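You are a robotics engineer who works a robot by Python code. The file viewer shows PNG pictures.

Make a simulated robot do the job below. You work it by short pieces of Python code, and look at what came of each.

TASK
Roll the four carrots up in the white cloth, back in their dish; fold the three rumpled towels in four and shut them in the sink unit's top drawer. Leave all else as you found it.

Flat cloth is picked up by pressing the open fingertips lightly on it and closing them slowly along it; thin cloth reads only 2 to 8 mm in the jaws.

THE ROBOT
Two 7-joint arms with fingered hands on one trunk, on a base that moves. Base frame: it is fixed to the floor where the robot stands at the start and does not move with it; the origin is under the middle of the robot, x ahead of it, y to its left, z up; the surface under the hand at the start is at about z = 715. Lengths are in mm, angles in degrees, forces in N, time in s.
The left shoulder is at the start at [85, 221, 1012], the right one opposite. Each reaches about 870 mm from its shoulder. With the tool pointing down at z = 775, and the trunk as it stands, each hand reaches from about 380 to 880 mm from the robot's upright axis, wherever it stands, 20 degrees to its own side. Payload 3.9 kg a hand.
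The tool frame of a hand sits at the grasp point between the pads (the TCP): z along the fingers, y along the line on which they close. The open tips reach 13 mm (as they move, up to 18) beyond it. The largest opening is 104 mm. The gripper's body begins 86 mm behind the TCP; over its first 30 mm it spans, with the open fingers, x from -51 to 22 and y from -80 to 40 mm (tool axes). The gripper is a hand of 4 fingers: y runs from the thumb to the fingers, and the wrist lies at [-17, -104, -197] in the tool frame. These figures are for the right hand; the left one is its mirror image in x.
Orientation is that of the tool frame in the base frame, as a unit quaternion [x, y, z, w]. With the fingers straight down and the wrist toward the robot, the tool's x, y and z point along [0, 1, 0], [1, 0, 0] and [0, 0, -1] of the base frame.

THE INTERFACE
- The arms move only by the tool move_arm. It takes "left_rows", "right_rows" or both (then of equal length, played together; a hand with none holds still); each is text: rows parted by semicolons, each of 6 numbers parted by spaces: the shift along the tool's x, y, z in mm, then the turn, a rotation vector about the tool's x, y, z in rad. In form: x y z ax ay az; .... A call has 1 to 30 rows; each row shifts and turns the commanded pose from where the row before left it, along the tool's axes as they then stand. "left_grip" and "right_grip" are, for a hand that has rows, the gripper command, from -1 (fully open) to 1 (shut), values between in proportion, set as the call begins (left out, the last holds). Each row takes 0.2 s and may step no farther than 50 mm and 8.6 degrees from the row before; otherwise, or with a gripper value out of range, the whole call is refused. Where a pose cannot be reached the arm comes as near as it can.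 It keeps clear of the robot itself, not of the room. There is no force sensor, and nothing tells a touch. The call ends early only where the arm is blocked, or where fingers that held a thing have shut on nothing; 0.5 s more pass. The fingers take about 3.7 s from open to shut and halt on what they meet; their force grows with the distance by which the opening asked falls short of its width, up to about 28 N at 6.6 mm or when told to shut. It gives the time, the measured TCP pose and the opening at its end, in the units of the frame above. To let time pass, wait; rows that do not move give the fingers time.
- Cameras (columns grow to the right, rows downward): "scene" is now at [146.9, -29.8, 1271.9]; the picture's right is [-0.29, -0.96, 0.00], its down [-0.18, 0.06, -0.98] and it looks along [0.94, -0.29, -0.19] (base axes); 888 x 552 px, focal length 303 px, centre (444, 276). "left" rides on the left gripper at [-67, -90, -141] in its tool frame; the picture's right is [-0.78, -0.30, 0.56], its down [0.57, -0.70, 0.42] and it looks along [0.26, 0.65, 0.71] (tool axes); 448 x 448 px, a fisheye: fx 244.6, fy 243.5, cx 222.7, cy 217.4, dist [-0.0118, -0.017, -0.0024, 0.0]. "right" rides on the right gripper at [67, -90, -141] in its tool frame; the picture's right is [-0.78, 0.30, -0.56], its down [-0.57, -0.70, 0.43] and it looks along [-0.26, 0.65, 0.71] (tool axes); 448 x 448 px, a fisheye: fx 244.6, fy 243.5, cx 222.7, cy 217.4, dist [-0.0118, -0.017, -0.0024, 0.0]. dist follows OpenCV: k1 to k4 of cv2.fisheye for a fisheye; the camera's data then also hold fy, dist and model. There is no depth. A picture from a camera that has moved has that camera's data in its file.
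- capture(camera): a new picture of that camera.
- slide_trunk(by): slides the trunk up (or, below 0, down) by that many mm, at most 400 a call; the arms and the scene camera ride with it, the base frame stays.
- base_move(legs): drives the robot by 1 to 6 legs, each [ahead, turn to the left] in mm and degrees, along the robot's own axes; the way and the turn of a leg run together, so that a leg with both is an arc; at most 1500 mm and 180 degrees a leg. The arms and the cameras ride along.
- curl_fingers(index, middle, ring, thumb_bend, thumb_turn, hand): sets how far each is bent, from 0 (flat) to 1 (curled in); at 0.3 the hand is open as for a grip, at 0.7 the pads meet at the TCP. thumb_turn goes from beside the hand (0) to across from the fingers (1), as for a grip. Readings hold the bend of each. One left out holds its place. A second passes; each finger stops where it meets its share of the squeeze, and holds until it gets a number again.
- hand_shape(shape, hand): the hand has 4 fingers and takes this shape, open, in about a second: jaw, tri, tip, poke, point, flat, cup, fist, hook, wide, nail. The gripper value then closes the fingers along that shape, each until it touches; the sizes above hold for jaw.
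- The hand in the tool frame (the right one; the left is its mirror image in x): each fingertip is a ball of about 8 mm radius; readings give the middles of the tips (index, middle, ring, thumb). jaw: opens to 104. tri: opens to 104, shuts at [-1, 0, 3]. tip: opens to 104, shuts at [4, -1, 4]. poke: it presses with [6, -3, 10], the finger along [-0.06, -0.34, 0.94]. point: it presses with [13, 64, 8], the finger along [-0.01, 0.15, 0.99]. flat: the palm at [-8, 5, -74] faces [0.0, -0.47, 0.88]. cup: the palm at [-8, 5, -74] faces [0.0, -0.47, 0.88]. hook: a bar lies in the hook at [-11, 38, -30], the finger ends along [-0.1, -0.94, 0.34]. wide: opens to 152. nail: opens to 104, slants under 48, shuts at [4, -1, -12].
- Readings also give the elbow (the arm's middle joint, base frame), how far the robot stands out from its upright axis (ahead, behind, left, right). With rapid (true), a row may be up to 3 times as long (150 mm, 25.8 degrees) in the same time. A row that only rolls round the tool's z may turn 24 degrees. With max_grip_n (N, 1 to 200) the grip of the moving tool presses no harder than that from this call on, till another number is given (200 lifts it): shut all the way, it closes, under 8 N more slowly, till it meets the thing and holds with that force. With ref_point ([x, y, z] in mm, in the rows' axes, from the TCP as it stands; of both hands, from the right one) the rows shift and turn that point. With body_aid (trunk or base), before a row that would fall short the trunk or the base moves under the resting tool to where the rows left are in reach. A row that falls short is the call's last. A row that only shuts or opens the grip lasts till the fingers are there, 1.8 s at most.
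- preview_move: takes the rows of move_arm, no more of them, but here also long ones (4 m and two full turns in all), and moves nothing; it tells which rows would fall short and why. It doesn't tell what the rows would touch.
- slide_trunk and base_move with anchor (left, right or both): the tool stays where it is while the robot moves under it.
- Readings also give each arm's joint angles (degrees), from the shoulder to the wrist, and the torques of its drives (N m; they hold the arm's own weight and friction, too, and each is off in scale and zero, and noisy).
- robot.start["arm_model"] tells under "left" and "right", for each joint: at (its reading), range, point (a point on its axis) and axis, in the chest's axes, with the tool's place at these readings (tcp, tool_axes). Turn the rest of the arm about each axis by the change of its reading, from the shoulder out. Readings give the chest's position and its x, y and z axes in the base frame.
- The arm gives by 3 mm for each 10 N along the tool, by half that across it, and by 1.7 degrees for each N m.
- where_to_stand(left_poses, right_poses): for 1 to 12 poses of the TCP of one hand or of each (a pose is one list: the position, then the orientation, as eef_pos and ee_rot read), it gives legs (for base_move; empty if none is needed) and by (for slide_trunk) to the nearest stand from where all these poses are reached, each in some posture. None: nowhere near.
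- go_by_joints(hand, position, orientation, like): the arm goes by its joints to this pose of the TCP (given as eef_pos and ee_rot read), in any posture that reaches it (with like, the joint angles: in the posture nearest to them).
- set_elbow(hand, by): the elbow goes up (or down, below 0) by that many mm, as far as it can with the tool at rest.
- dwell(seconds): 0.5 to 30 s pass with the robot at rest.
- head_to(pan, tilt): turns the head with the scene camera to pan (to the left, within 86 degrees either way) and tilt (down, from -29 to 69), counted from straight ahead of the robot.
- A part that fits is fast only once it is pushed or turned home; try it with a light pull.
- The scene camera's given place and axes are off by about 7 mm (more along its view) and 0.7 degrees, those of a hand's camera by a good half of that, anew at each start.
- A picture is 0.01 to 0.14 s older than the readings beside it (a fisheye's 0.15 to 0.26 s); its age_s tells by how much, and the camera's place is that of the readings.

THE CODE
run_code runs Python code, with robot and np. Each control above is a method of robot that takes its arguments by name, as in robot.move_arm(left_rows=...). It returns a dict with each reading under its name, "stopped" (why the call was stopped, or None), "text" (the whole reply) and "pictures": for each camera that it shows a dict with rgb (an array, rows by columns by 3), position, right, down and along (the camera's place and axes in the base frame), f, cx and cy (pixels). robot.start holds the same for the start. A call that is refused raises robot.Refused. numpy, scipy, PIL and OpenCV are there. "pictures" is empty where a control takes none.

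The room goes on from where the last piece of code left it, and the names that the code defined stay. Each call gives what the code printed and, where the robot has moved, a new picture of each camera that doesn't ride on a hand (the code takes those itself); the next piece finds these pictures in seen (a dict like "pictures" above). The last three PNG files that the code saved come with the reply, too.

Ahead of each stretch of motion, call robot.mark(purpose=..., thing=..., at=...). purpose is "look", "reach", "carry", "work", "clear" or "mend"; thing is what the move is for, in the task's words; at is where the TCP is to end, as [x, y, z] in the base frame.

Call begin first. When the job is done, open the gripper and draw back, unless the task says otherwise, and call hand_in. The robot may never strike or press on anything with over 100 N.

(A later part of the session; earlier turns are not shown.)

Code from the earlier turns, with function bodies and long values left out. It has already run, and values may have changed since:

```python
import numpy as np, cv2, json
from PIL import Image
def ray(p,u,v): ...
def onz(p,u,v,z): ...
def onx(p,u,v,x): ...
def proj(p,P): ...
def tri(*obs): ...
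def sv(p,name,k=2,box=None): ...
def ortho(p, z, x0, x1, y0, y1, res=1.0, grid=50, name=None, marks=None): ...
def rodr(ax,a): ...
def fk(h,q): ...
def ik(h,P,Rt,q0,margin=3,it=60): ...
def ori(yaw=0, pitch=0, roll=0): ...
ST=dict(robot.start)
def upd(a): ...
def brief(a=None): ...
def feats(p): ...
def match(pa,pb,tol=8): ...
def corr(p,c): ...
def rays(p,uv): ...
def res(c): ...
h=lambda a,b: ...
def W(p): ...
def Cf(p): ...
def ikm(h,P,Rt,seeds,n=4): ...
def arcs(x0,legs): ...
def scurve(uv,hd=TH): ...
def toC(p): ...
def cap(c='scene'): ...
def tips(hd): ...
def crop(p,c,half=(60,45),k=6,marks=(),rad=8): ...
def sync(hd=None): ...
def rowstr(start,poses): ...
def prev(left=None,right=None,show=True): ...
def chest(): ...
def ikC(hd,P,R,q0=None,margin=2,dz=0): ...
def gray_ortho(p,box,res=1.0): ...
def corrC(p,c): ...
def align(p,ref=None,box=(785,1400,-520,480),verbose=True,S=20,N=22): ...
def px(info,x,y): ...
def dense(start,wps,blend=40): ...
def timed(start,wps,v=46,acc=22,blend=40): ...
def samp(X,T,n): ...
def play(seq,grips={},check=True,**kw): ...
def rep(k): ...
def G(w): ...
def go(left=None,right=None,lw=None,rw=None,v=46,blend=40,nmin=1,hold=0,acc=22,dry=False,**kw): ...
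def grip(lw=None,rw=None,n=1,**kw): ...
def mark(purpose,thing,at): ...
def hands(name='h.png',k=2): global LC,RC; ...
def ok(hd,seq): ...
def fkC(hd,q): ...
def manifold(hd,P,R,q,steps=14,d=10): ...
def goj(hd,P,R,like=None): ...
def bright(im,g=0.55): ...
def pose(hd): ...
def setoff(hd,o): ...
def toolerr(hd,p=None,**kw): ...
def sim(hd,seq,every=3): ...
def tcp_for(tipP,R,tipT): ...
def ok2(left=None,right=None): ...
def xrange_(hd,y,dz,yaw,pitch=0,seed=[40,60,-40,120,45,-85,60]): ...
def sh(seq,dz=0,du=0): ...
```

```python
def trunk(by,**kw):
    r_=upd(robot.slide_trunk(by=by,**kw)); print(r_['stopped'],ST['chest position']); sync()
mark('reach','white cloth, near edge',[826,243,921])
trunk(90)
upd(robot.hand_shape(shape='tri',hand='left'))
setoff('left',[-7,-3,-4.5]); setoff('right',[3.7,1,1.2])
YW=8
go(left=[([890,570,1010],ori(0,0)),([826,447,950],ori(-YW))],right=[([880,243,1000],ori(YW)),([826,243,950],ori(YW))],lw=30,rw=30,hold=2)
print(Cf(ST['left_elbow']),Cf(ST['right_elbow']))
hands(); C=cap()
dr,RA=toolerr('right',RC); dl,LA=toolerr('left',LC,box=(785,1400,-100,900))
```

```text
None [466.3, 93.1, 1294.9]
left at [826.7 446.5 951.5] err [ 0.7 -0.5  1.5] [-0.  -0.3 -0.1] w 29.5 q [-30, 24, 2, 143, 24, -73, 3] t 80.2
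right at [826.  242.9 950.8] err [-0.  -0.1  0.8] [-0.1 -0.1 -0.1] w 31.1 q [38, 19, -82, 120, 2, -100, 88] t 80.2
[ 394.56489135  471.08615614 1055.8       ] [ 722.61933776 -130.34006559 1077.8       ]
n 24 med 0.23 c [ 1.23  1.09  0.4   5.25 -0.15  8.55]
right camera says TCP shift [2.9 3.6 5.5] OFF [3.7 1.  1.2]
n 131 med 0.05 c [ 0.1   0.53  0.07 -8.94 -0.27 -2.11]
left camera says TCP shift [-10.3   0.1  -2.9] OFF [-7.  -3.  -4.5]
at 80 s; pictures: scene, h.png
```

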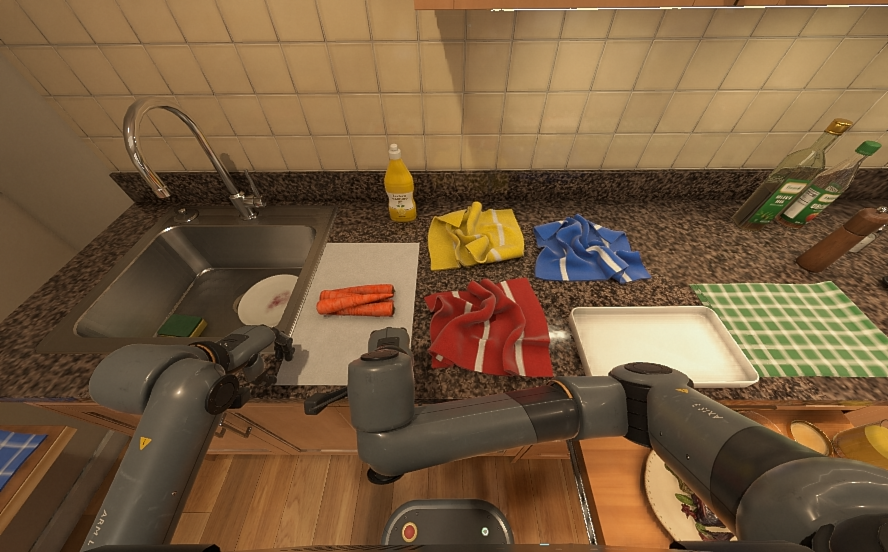

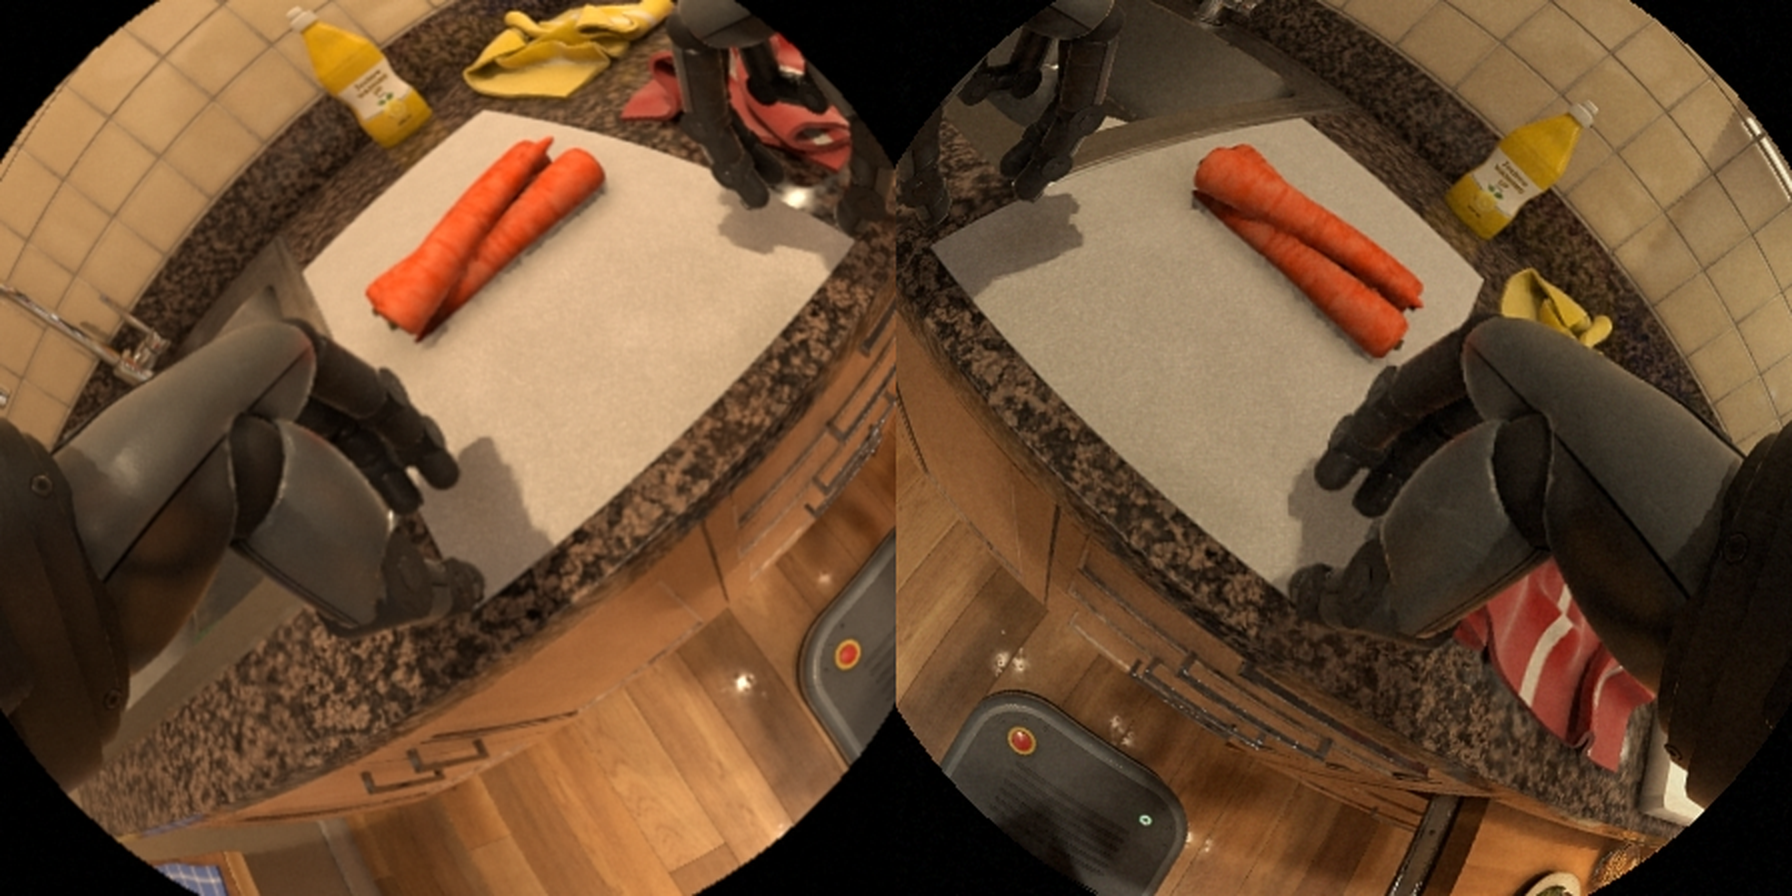

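```python
setoff('left',[-9,0,-3]); setoff('right',[3.5,1.5,1.5])
go(left=[([826,447,921],ori(-YW),0.4)],right=[([826,243,921],ori(YW),0.4)])
print(tips('left').round(1),tips('right').round(1))
print(ST['left_fingertips'],ST['right_fingertips'])
hands()
```

```text
left at [826.9 447.  922.1] err [ 0.9 -0.   1.1] [-0.  -0.3 -0.1] w 29.5 q [-30, 23, -1, 139, 21, -68, 2] t 81.2
right at [826.  242.9 921.7] err [ 0.  -0.1  0.7] [-0.1 -0.1 -0.1] w 31.1 q [37, 20, -84, 116, 0, -96, 89] t 81.2
[[848.1 434.7 917.3]
 [851.4 454.6 918.5]
 [824.1 477.6 975.5]
 [802.5 450.4 918.2]] [[847.7 255.2 917. ]
 [850.5 235.1 919.2]
 [823.5 212.3 975.3]
 [802.9 239.3 919.5]]
[[-9.2, 22.7, 4.9], [11.0, 23.1, 3.7], [30.0, -6.8, -53.4], [-0.1, -24.7, 3.8]] [[9.2, 23.1, 4.7], [-11.1, 23.1, 2.5], [-30.1, -6.7, -53.6], [-0.4, -23.4, 2.2]]
at 81 s; pictures: scene, h.png
```

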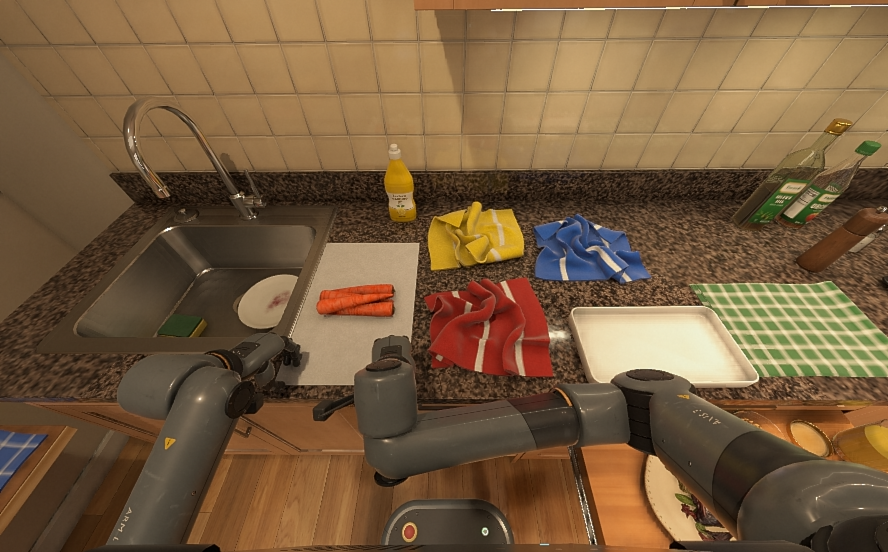

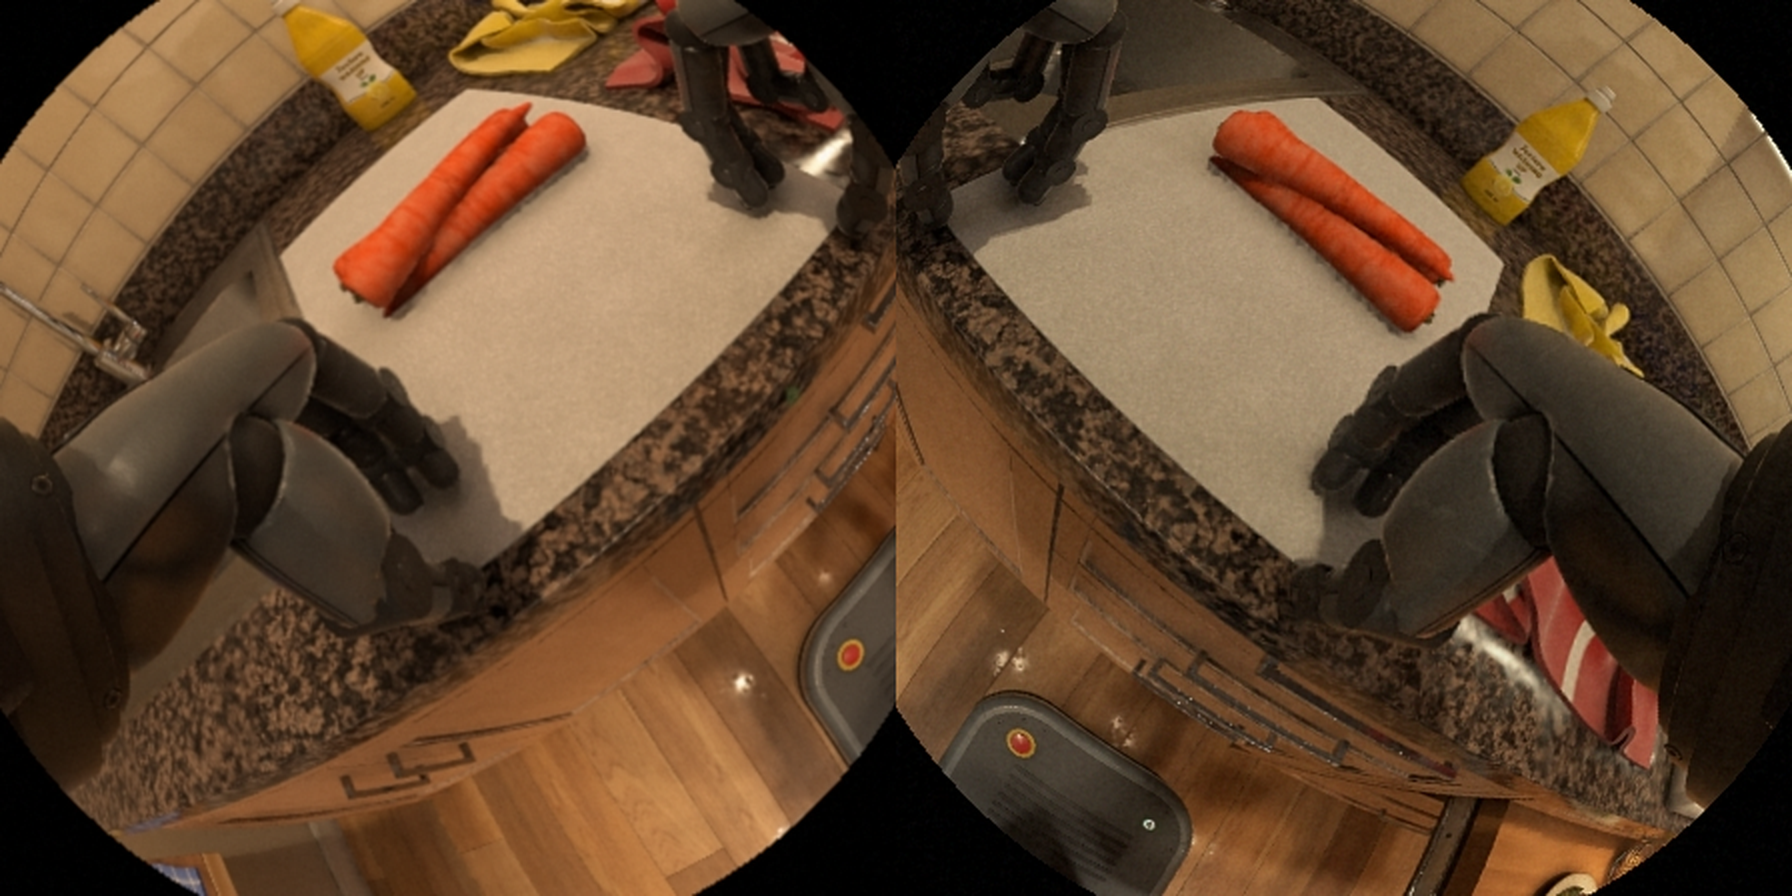

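```python
def tq(hd): return np.array(ST[hd+'_joint torques'])
def force(hd,t0):
    p,R,pts,axs=fk(hd,ST[hd+'_joint angles']); J=np.cross(axs,p-pts)/1000
    return np.linalg.lstsq(J,tq(hd)-t0,rcond=None)[0].round(1)
t0={k:tq(k) for k in('left','right')}
go(left=[([826,447,917.5],ori(-YW),0.3)],right=[([826,243,917.5],ori(YW),0.3)])
print([force(k,t0[k]) for k in t0]); print(ST['left_fingertips'],ST['right_fingertips'])
```

```text
left at [827.2 446.7 921.2] err [ 1.2 -0.3  3.7] [-0.  -0.6 -0.1] w 29.7 q [-30, 23, -1, 138, 21, -68, 2] t 81.7
right at [825.9 242.7 920.4] err [-0.1 -0.3  2.9] [ 0.  -0.2 -0.1] w 31.4 q [36, 20, -84, 116, 0, -95, 89] t 81.7
[array([-0.7, -0.5, -4.7]), array([ 1. ,  3.4, -5.5])]
[[-9.2, 22.7, 4.9], [11.0, 23.1, 3.7], [30.0, -6.8, -53.4], [-0.1, -24.7, 3.8]] [[9.2, 23.1, 4.7], [-11.1, 23.1, 2.5], [-30.1, -6.7, -53.6], [-0.4, -23.4, 2.2]]
at 82 s; pictures: scene
```

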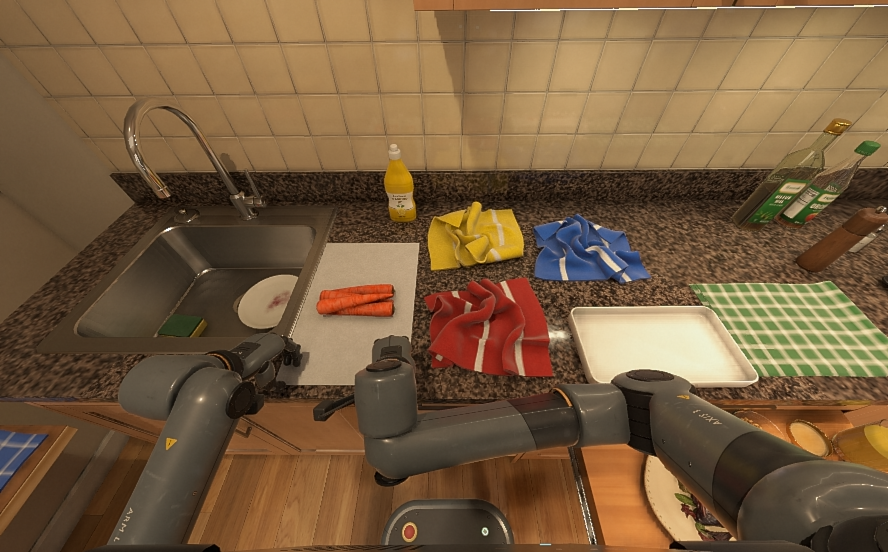

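```python
grip(lw=0,rw=0,n=1,max_grip_n=200)
print(ST['left_fingertips'],ST['right_fingertips'])
hands('h0.png')
mark('work','white cloth, fold the near edge over the carrots',[1065,243,945])
go(left=[([832,447,950],ori(-YW),0.5)],right=[([832,243,950],ori(YW),0.5)])
hands()
```

```text
left at [827.3 446.4 921.3] err [ 1.3 -0.6  3.8] [-0.1 -0.6 -0.1] w 0.0 q [-30, 23, -1, 138, 21, -68, 2] t 84.4
right at [826.1 243.4 920.1] err [0.1 0.4 2.6] [ 0.  -0.3 -0.1] w 0.0 q [36, 20, -84, 116, 0, -95, 89] t 84.4
[[-7.2, 7.1, 4.0], [10.8, 0.0, 3.5], [29.6, -6.5, -62.1], [0.0, 0.0, 1.7]] [[6.6, 3.0, 4.2], [-11.4, -0.8, 3.0], [-29.6, -7.7, -57.7], [-0.5, -2.3, 1.8]]
left at [832.3 446.8 951.8] err [ 0.3 -0.2  1.8] [ 0.1 -0.2  0. ] w 0.0 q [-28, 24, 1, 142, 23, -74, 4] t 85.5
right at [832.5 242.5 951.2] err [ 0.5 -0.5  1.2] [-0.1 -0.1 -0.1] w 0.0 q [39, 20, -82, 119, 3, -99, 87] t 85.5
at 86 s; pictures: scene, h0.png, h.png
```

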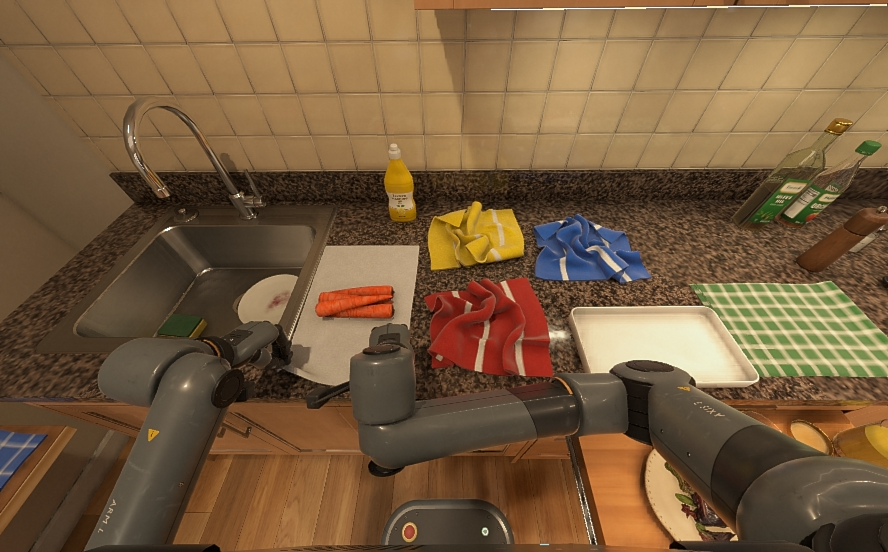

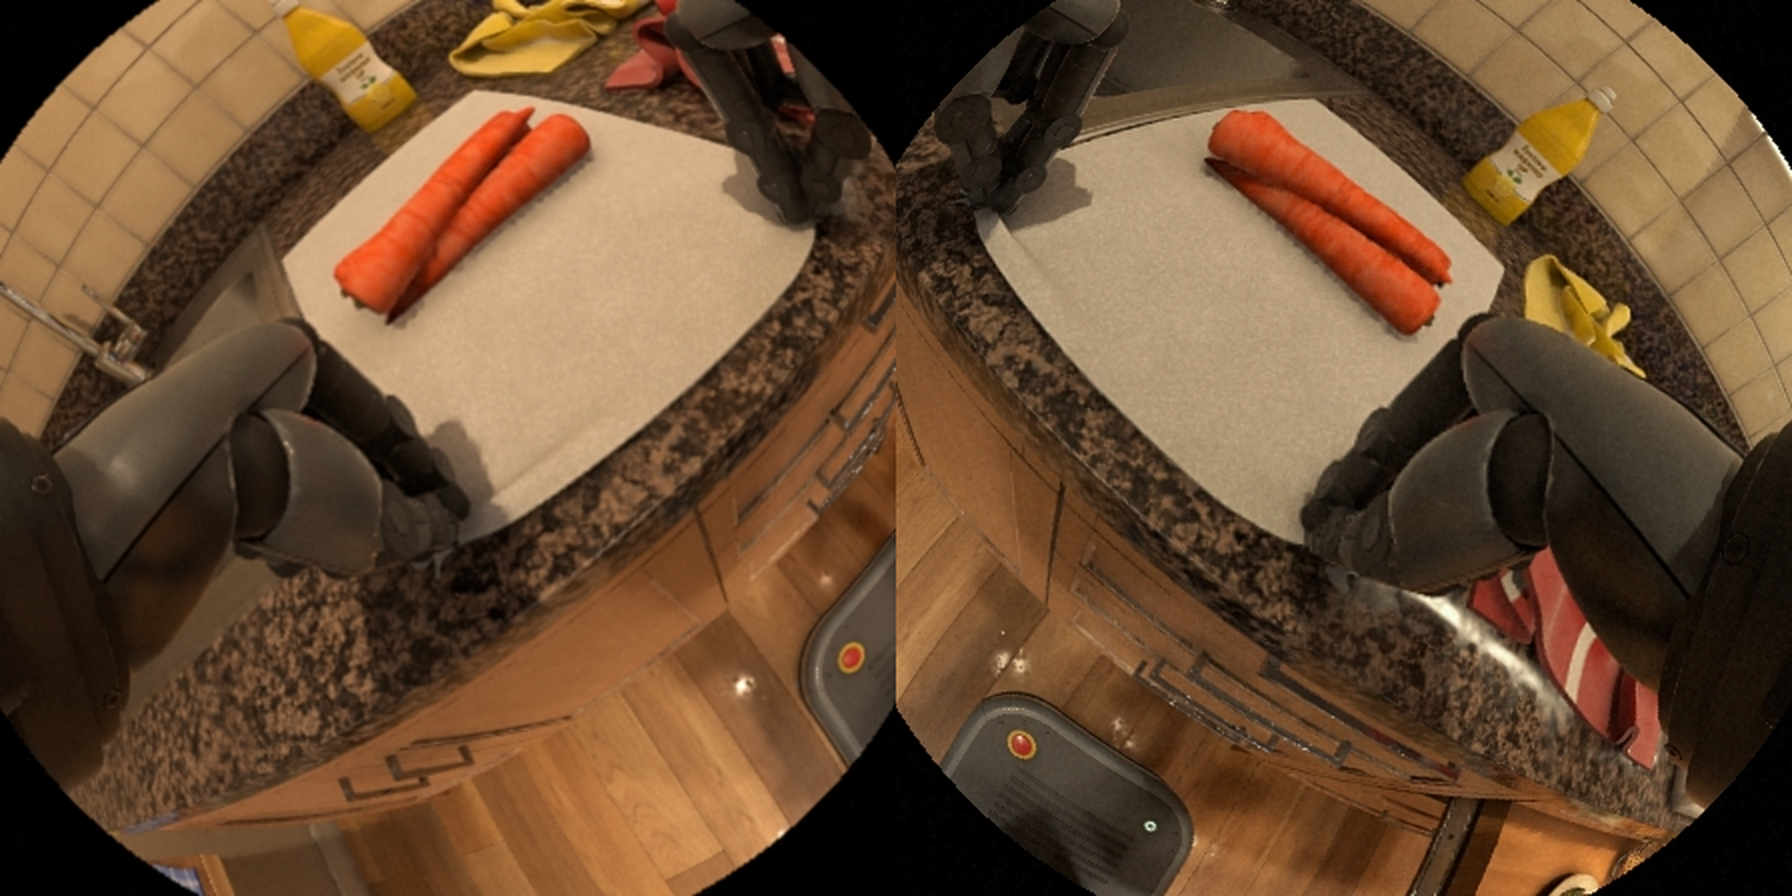

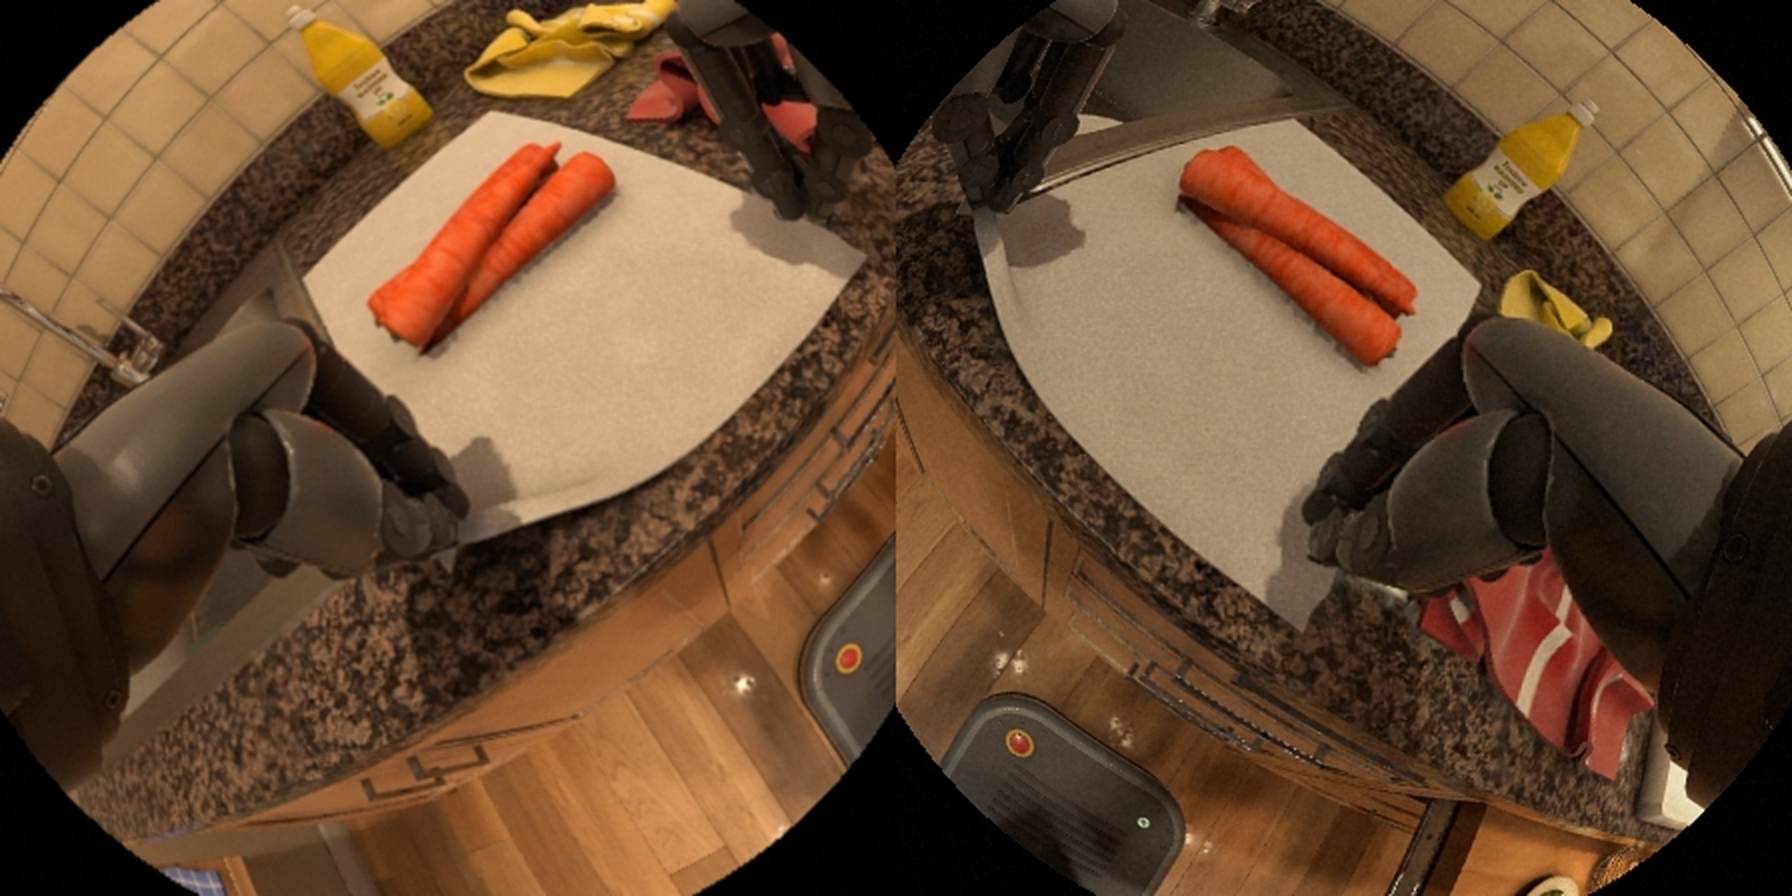

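```python
a,_=crop(RC,pose('left')[0]+[10,0,-10],half=(55,55),k=8); b,_=crop(LC,pose('left')[0],half=(55,55),k=8)
Image.fromarray(bright(np.hstack([a,b]),0.7)).save('a.png')
dr,RA=toolerr('right',RC); dl,LA=toolerr('left',LC,box=(785,1400,-100,900))
a=ortho(LA,909,770,1100,180,520,0.4,25); b=ortho(RC,909,770,1100,180,520,0.4,25); Image.fromarray(np.hstack([a,b])).save('o.png')
```

```text
n 24 med 0.24 c [ 6.300e-01  5.440e+00 -1.000e-02  2.339e+01 -1.180e+00  6.890e+00]
right camera says TCP shift [ 9.6  0.4 -2.5] OFF [3.5 1.5 1.5]
n 141 med 0.04 c [-0.02  0.65  0.11 -8.39  0.46 -2.02]
left camera says TCP shift [-10.1   0.6  -3.1] OFF [-9.  0. -3.]
at 86 s; pictures: a.png, o.png
```

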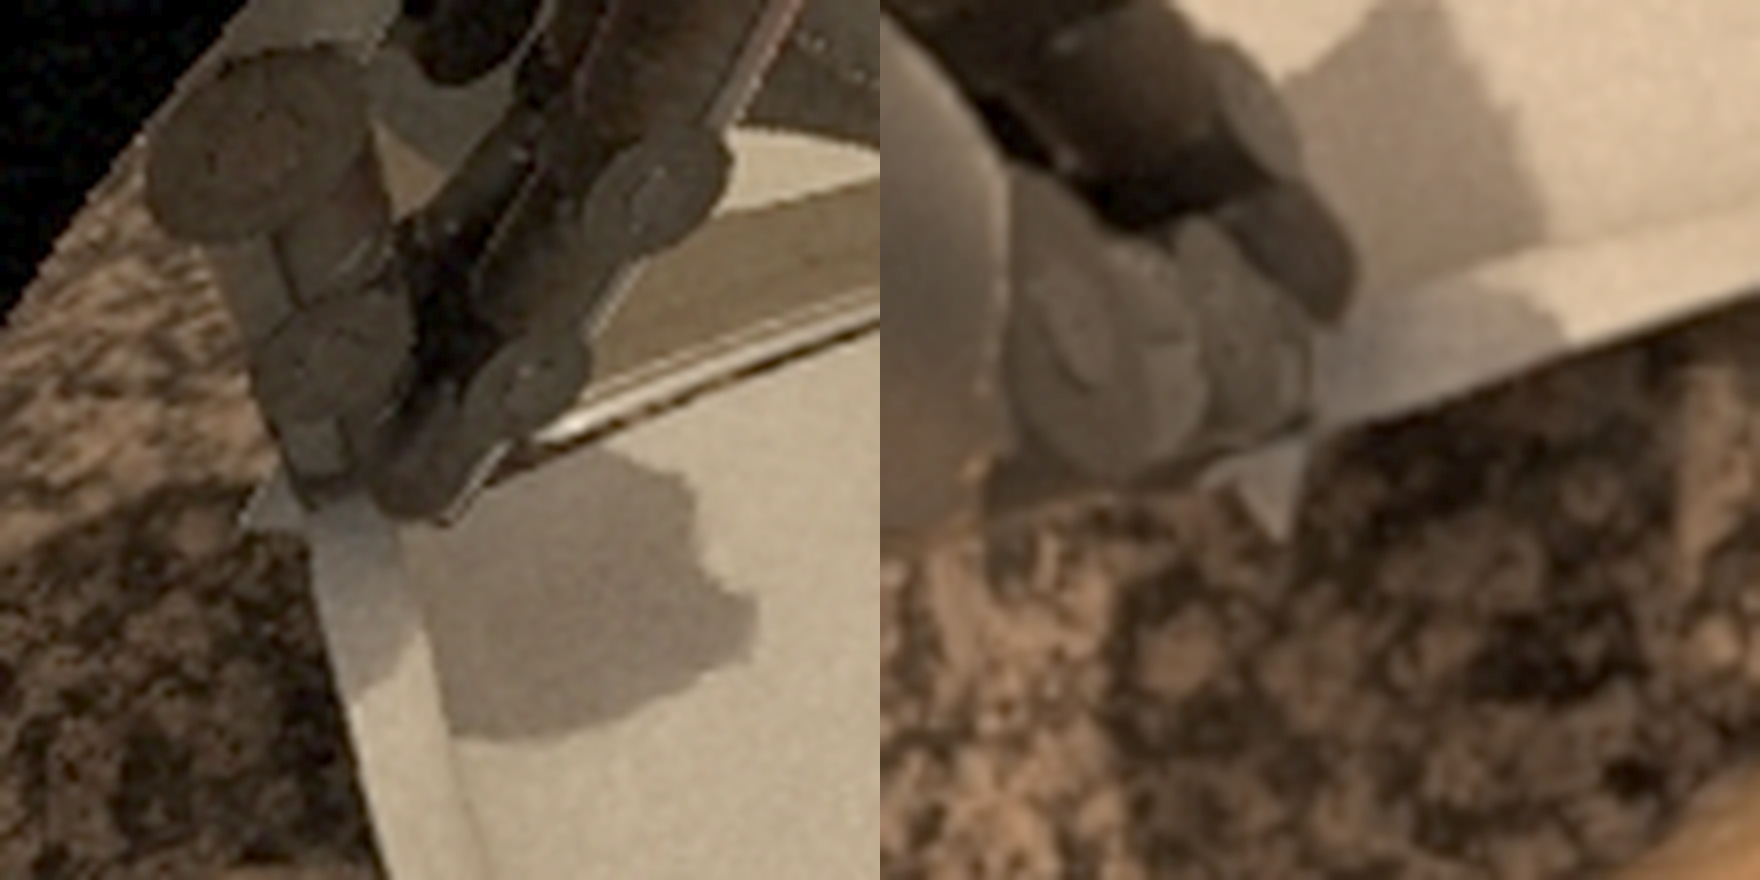

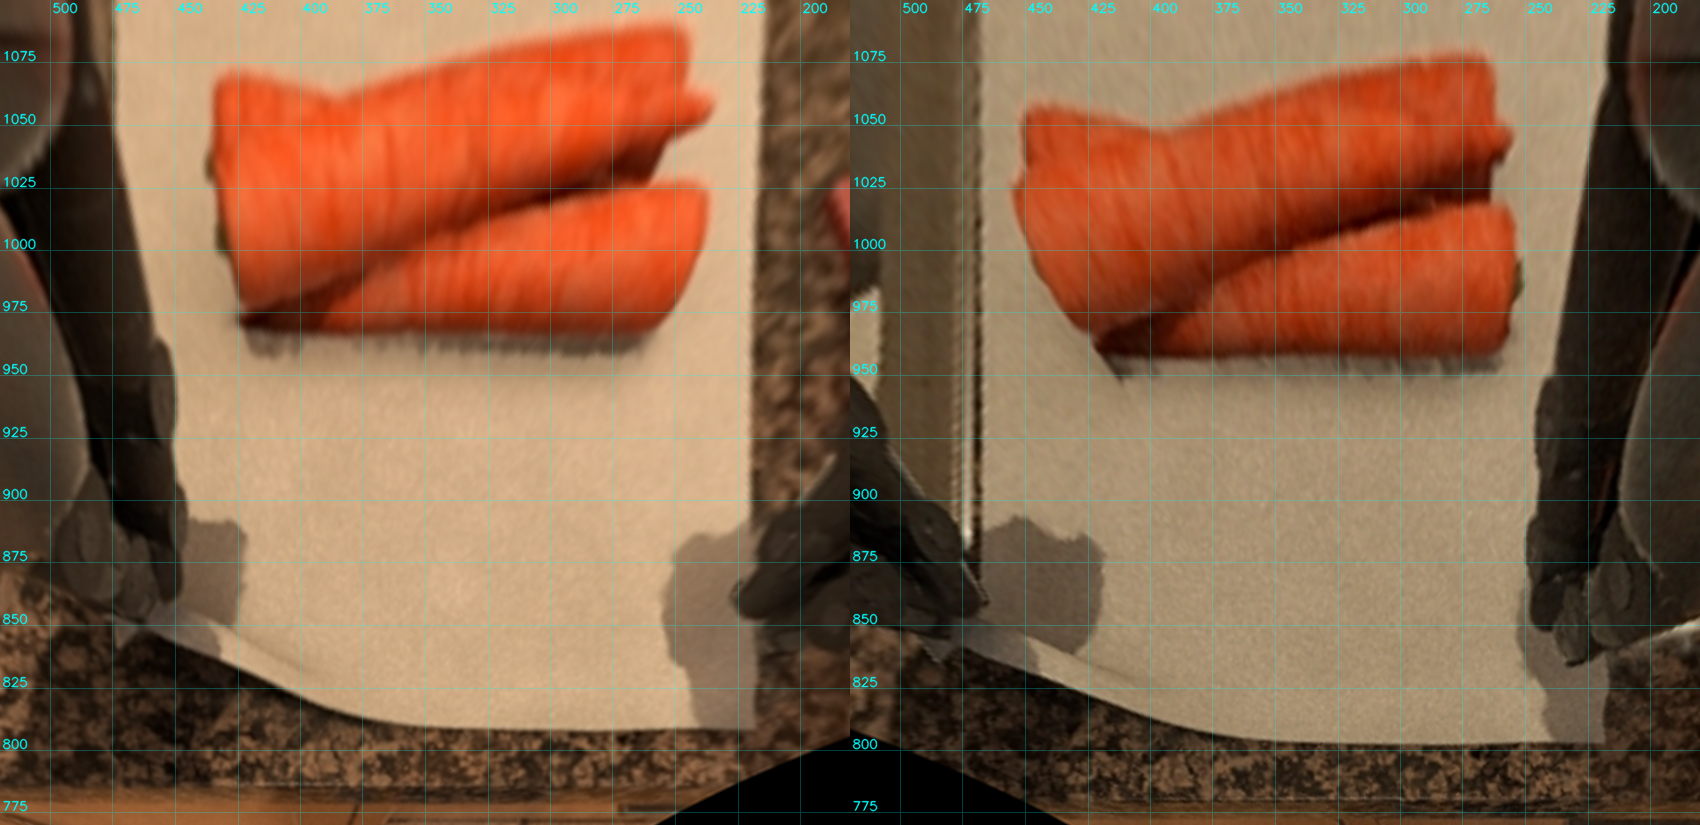

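```python
mark('mend','white cloth, near right corner',[838,246,917])
Rr=ori(YW,2.5)
go(right=[([838,246,932],Rr)],rw=36,hold=4)
go(right=[([838,246,917],Rr,0.3)])
print(tips('right').round(1))
grip(rw=0)
print(ST['right_fingertips'])
mark('work','white cloth, fold the near edge over the carrots',[1065,243,945])
go(right=[([843,246,950],ori(YW),0.5)])
hands()
```

```text
right at [837.6 245.5 933.1] err [-0.4 -0.5  1.1] [-0.1 -0.  -0.1] w 35.8 q [38, 20, -84, 116, -1, -96, 89] t 87.4
right at [837.9 246.2 921.6] err [-0.1  0.2  4.6] [0.  0.2 0. ] w 36.3 q [38, 20, -85, 114, -2, -94, 89] t 88.3
[[862.8 259.  918.9]
 [865.3 238.3 918.2]
 [832.5 214.9 974.5]
 [811.3 241.4 918.3]]
right at [837.3 246.8 921.5] err [-0.7  0.8  4.5] [ 0.1 -0.2  0.1] w 0.0 q [38, 20, -85, 115, -2, -94, 89] t 90.4
[[6.4, 3.0, 4.0], [-11.3, 0.5, 5.4], [-30.2, -7.5, -53.3], [-0.3, -8.1, 3.6]]
right at [843.5 245.8 951.3] err [ 0.5 -0.2  1.3] [ 0.1 -0.2  0.1] w 0.0 q [39, 19, -81, 118, 3, -98, 87] t 91.5
at 92 s; pictures: scene, h.png
```

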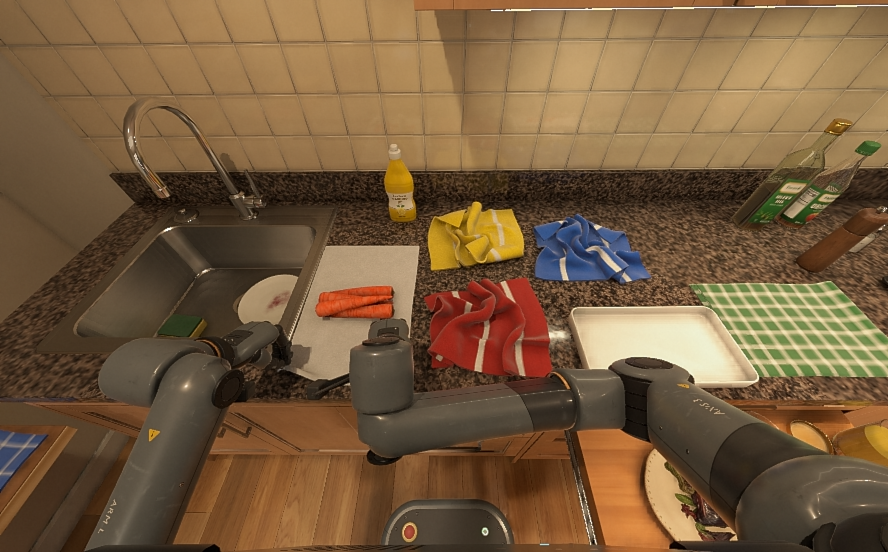

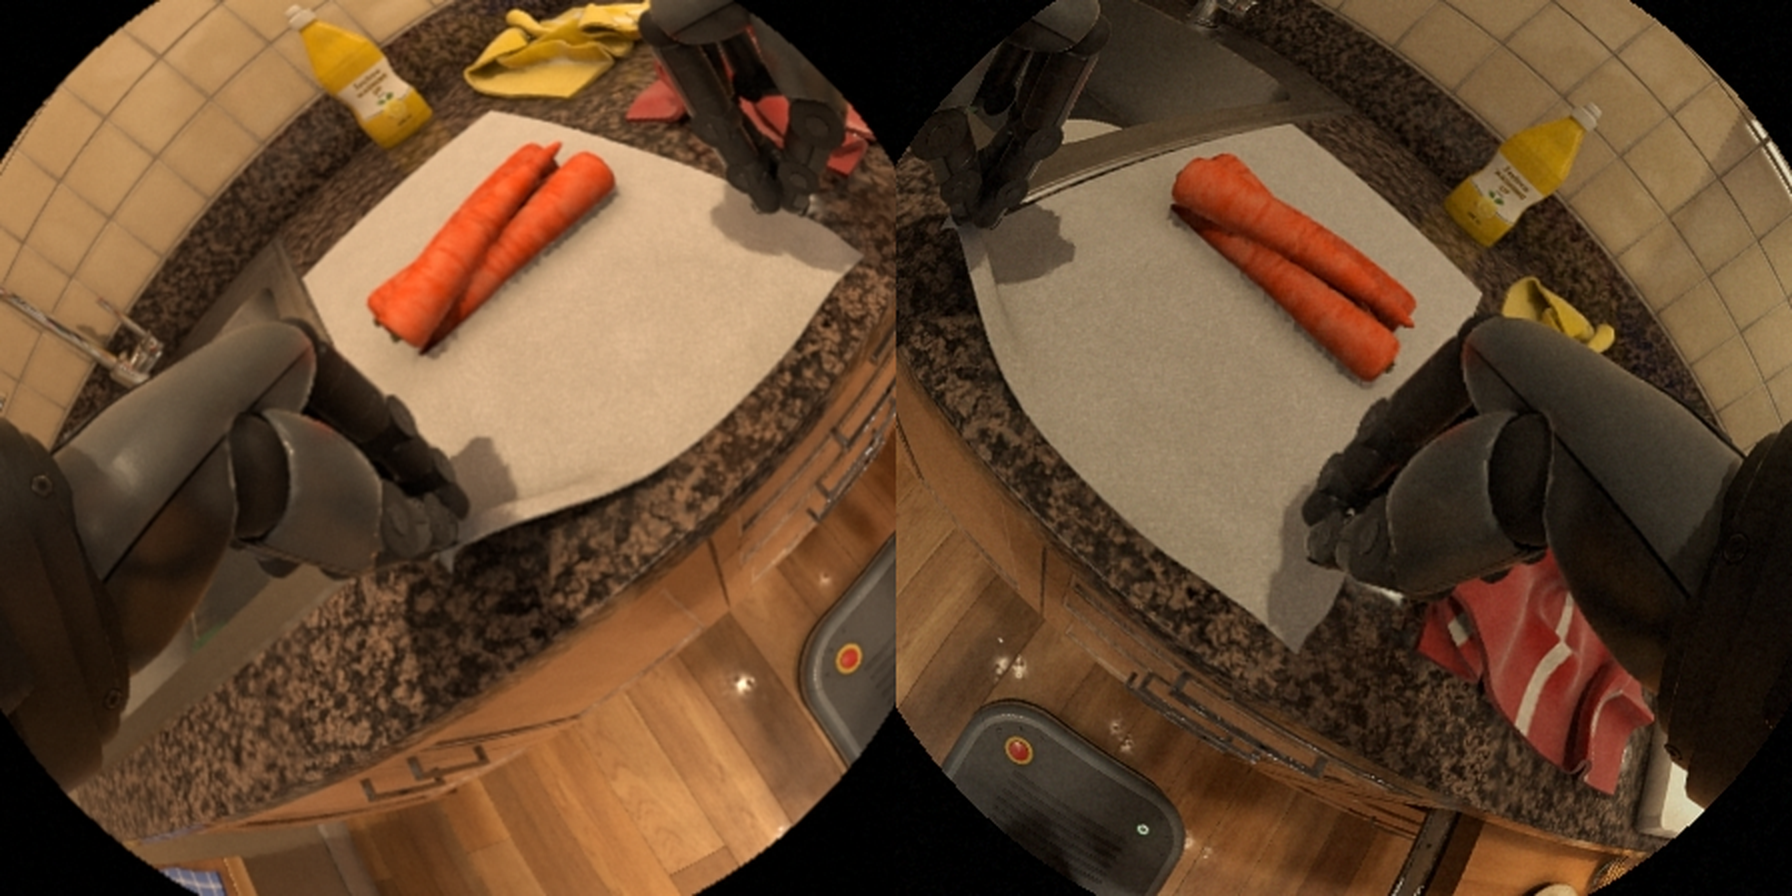

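```python
mark('mend','white cloth, near right corner',[852,246,919])
Rr=ori(4,2)
go(right=[([852,246,932],Rr)],rw=64,hold=8)
print(ST['right_fingertips'])
go(right=[([852,246,918.5],Rr,0.3)])
ims=[]
def snap(cam,hd,**kw):
    p=cap(cam); ims.append(bright(crop(p,pose(hd)[0]+[0,0,-5],half=(62,45),k=6)[0],0.7))
snap('left','right')
for w in (36,16,0):
    grip(rw=w,max_grip_n=(6 if w else 200)); print(ST['right_fingertips']); snap('left','right')
Image.fromarray(np.vstack([np.hstack(ims[:2]),np.hstack(ims[2:])])).save('a.png')
```

```text
right at [851.8 245.9 933.1] err [-0.2 -0.1  1.1] [-0.2 -0.2  0.4] w 64.1 q [38, 18, -82, 113, 0, -97, 90] t 93.7
[[10.0, 39.9, 4.5], [-11.0, 39.8, 4.9], [-29.9, -7.7, -53.8], [-0.2, -41.2, 2.9]]
right at [852.4 246.1 921.4] err [0.4 0.1 2.9] [ 0.2 -0.1  0. ] w 63.8 q [38, 18, -83, 112, -1, -95, 91] t 94.5
right at [852.3 246.4 921. ] err [0.3 0.4 2.5] [ 0.3 -0.2  0. ] w 34.4 q [38, 18, -83, 112, -1, -95, 91] t 96.0
[[8.5, 25.5, 3.8], [-11.6, 24.7, 3.8], [-30.1, -7.2, -55.5], [0.0, -24.0, 1.7]]
right at [852.7 246.2 920.7] err [0.7 0.2 2.2] [ 0.3 -0.2  0. ] w 14.8 q [38, 18, -83, 112, -1, -95, 91] t 97.5
[[8.2, 16.0, 4.7], [-11.4, 15.7, 3.9], [-29.7, -6.5, -54.4], [0.6, -14.5, 2.2]]
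right at [852.4 246.8 921.4] err [0.4 0.8 2.9] [ 0.4 -0.2  0. ] w 0.0 q [38, 18, -83, 112, -1, -95, 91] t 99.2
[[6.9, 3.0, 4.3], [-11.1, 5.7, 4.5], [-29.7, -6.7, -58.1], [-1.6, -8.9, 3.8]]
at 99 s; pictures: scene, a.png
```

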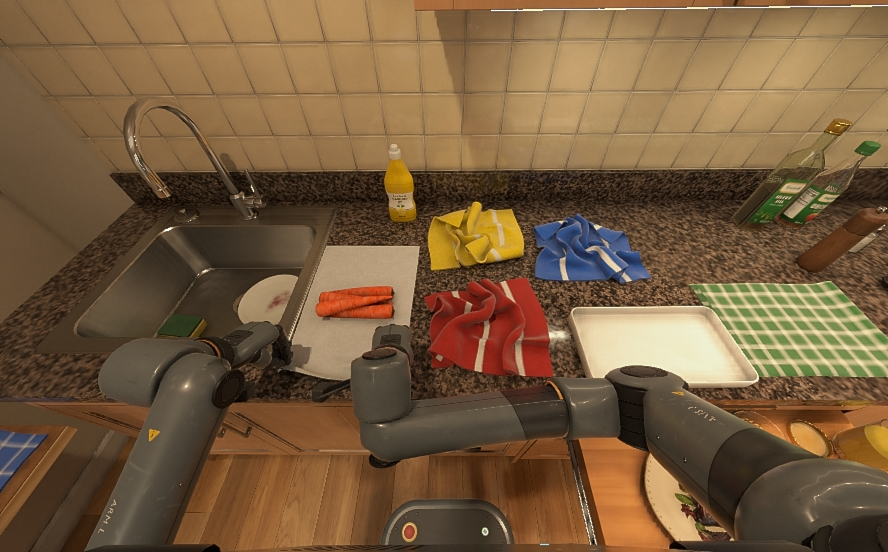

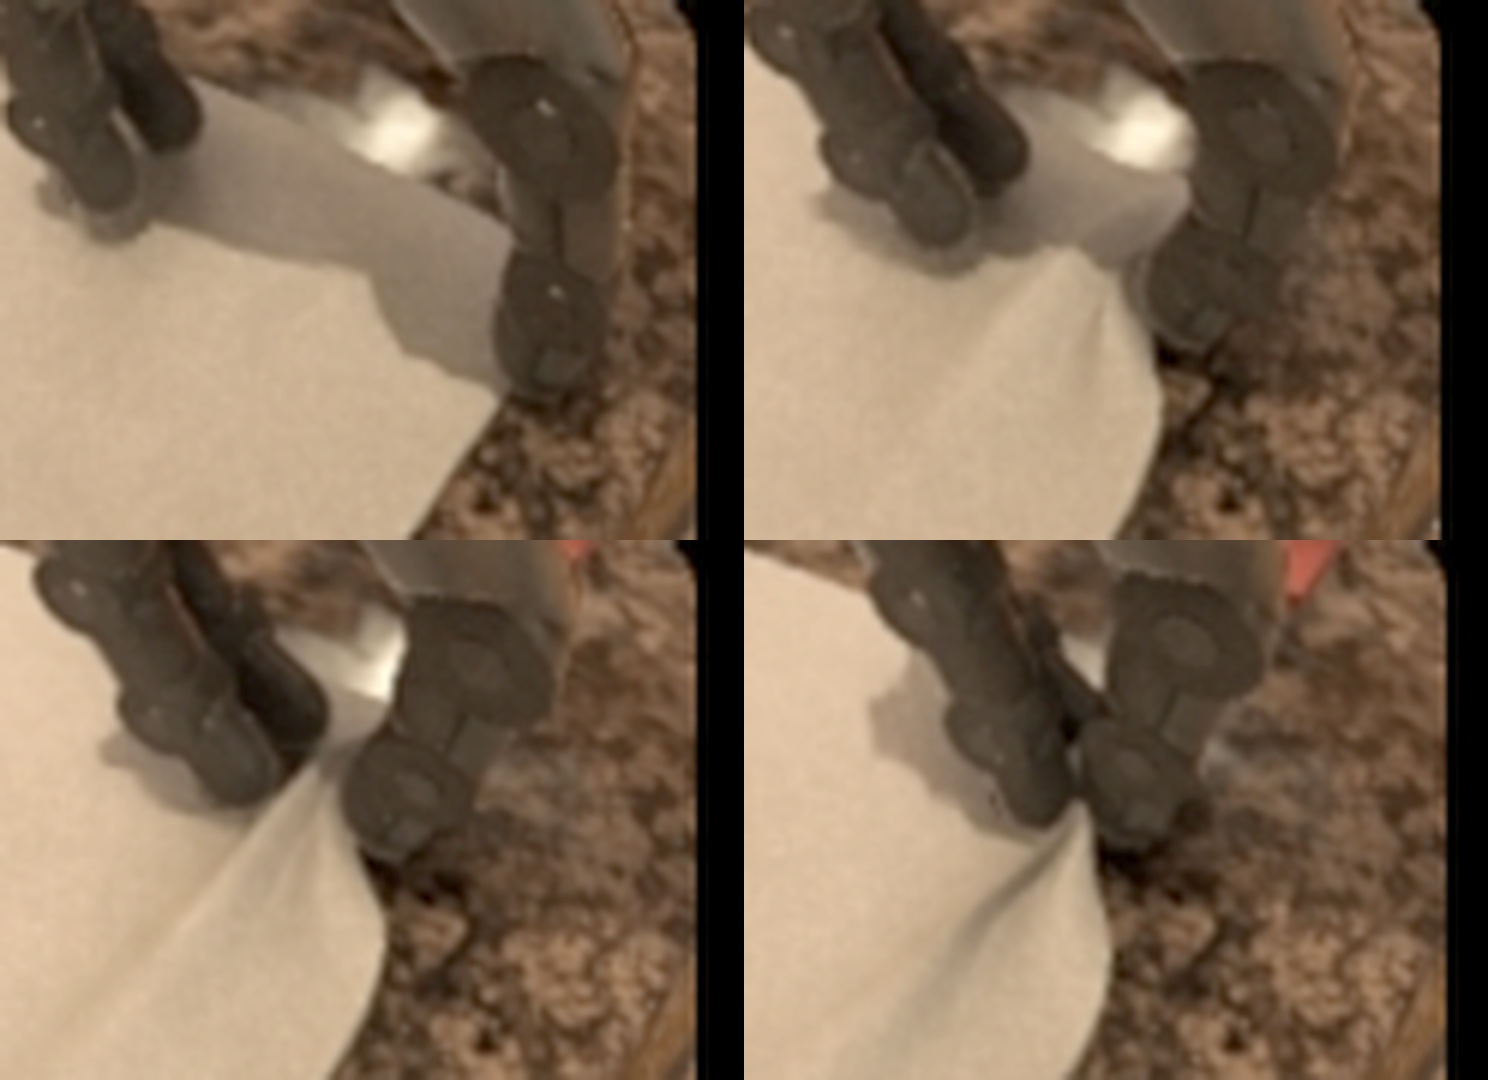

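```python
mark('work','white cloth, fold the near edge over the carrots',[1035,246,960])
go(right=[([868,246,965],ori(4,0),0.6)],left=[([856,447,975],ori(-6,0),0.6)])
hands('h0.png',1.5)
held=[ST['left_grip_width'],ST['right_grip_width']]
```

```text
left at [856.8 446.7 976.8] err [ 0.8 -0.3  1.8] [-0.  -0.3  0.1] w 0.0 q [-21, 26, 1, 141, 23, -79, 8] t 100.3
right at [867.8 245.8 965.7] err [-0.2 -0.2  0.7] [ 0.3 -0.3  0. ] w 0.0 q [41, 18, -77, 115, 5, -100, 87] t 100.3
at 100 s; pictures: scene, h0.png
```

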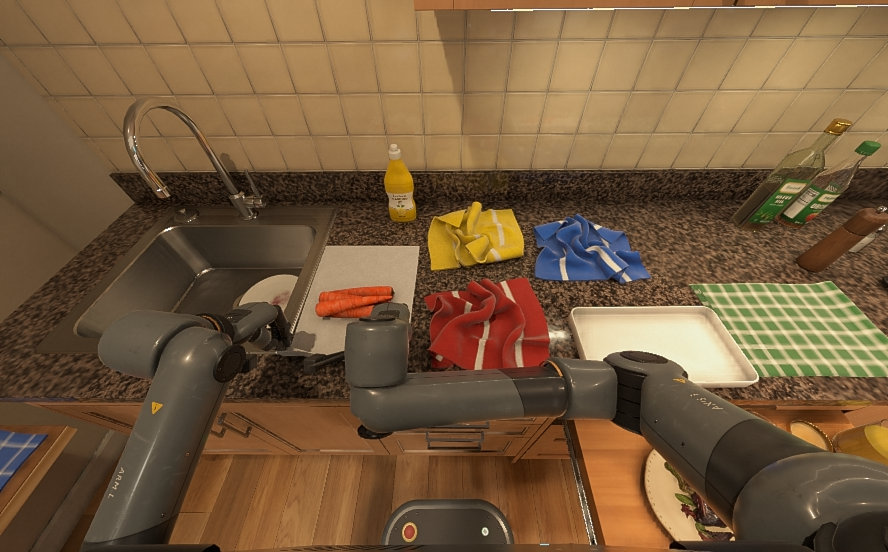

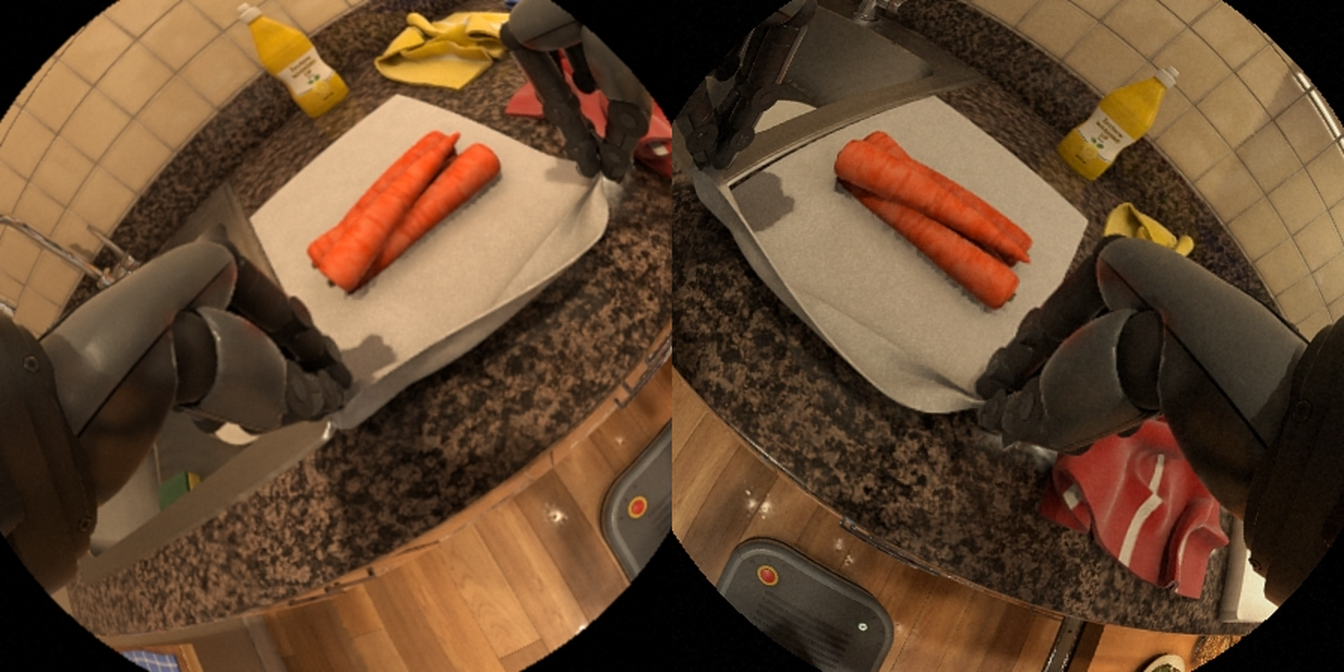

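```python
go(right=[([925,245,1018],ori(4,-8)),([990,245,1018],ori(4,-22)),([1038,245,965],ori(4,-30))],
   left=[([920,448,1028],ori(-6,-8)),([990,448,1025],ori(-6,-22)),([1043,448,965],ori(-6,-30))],v=25,blend=30)
hands()
```

```text
left at [1043.8  448.1  966.8] err [0.8 0.1 1.8] [ 0.1 -0.   0.1] w 0.0 q [36, 31, -14, 80, 37, -100, 11] t 103.1
right at [1038.4  245.7  966.2] err [0.4 0.7 1.2] [ 0.2 -0.1  0. ] w 0.0 q [65, 6, -58, 62, 52, -88, 58] t 103.1
at 103 s; pictures: scene, h.png
```

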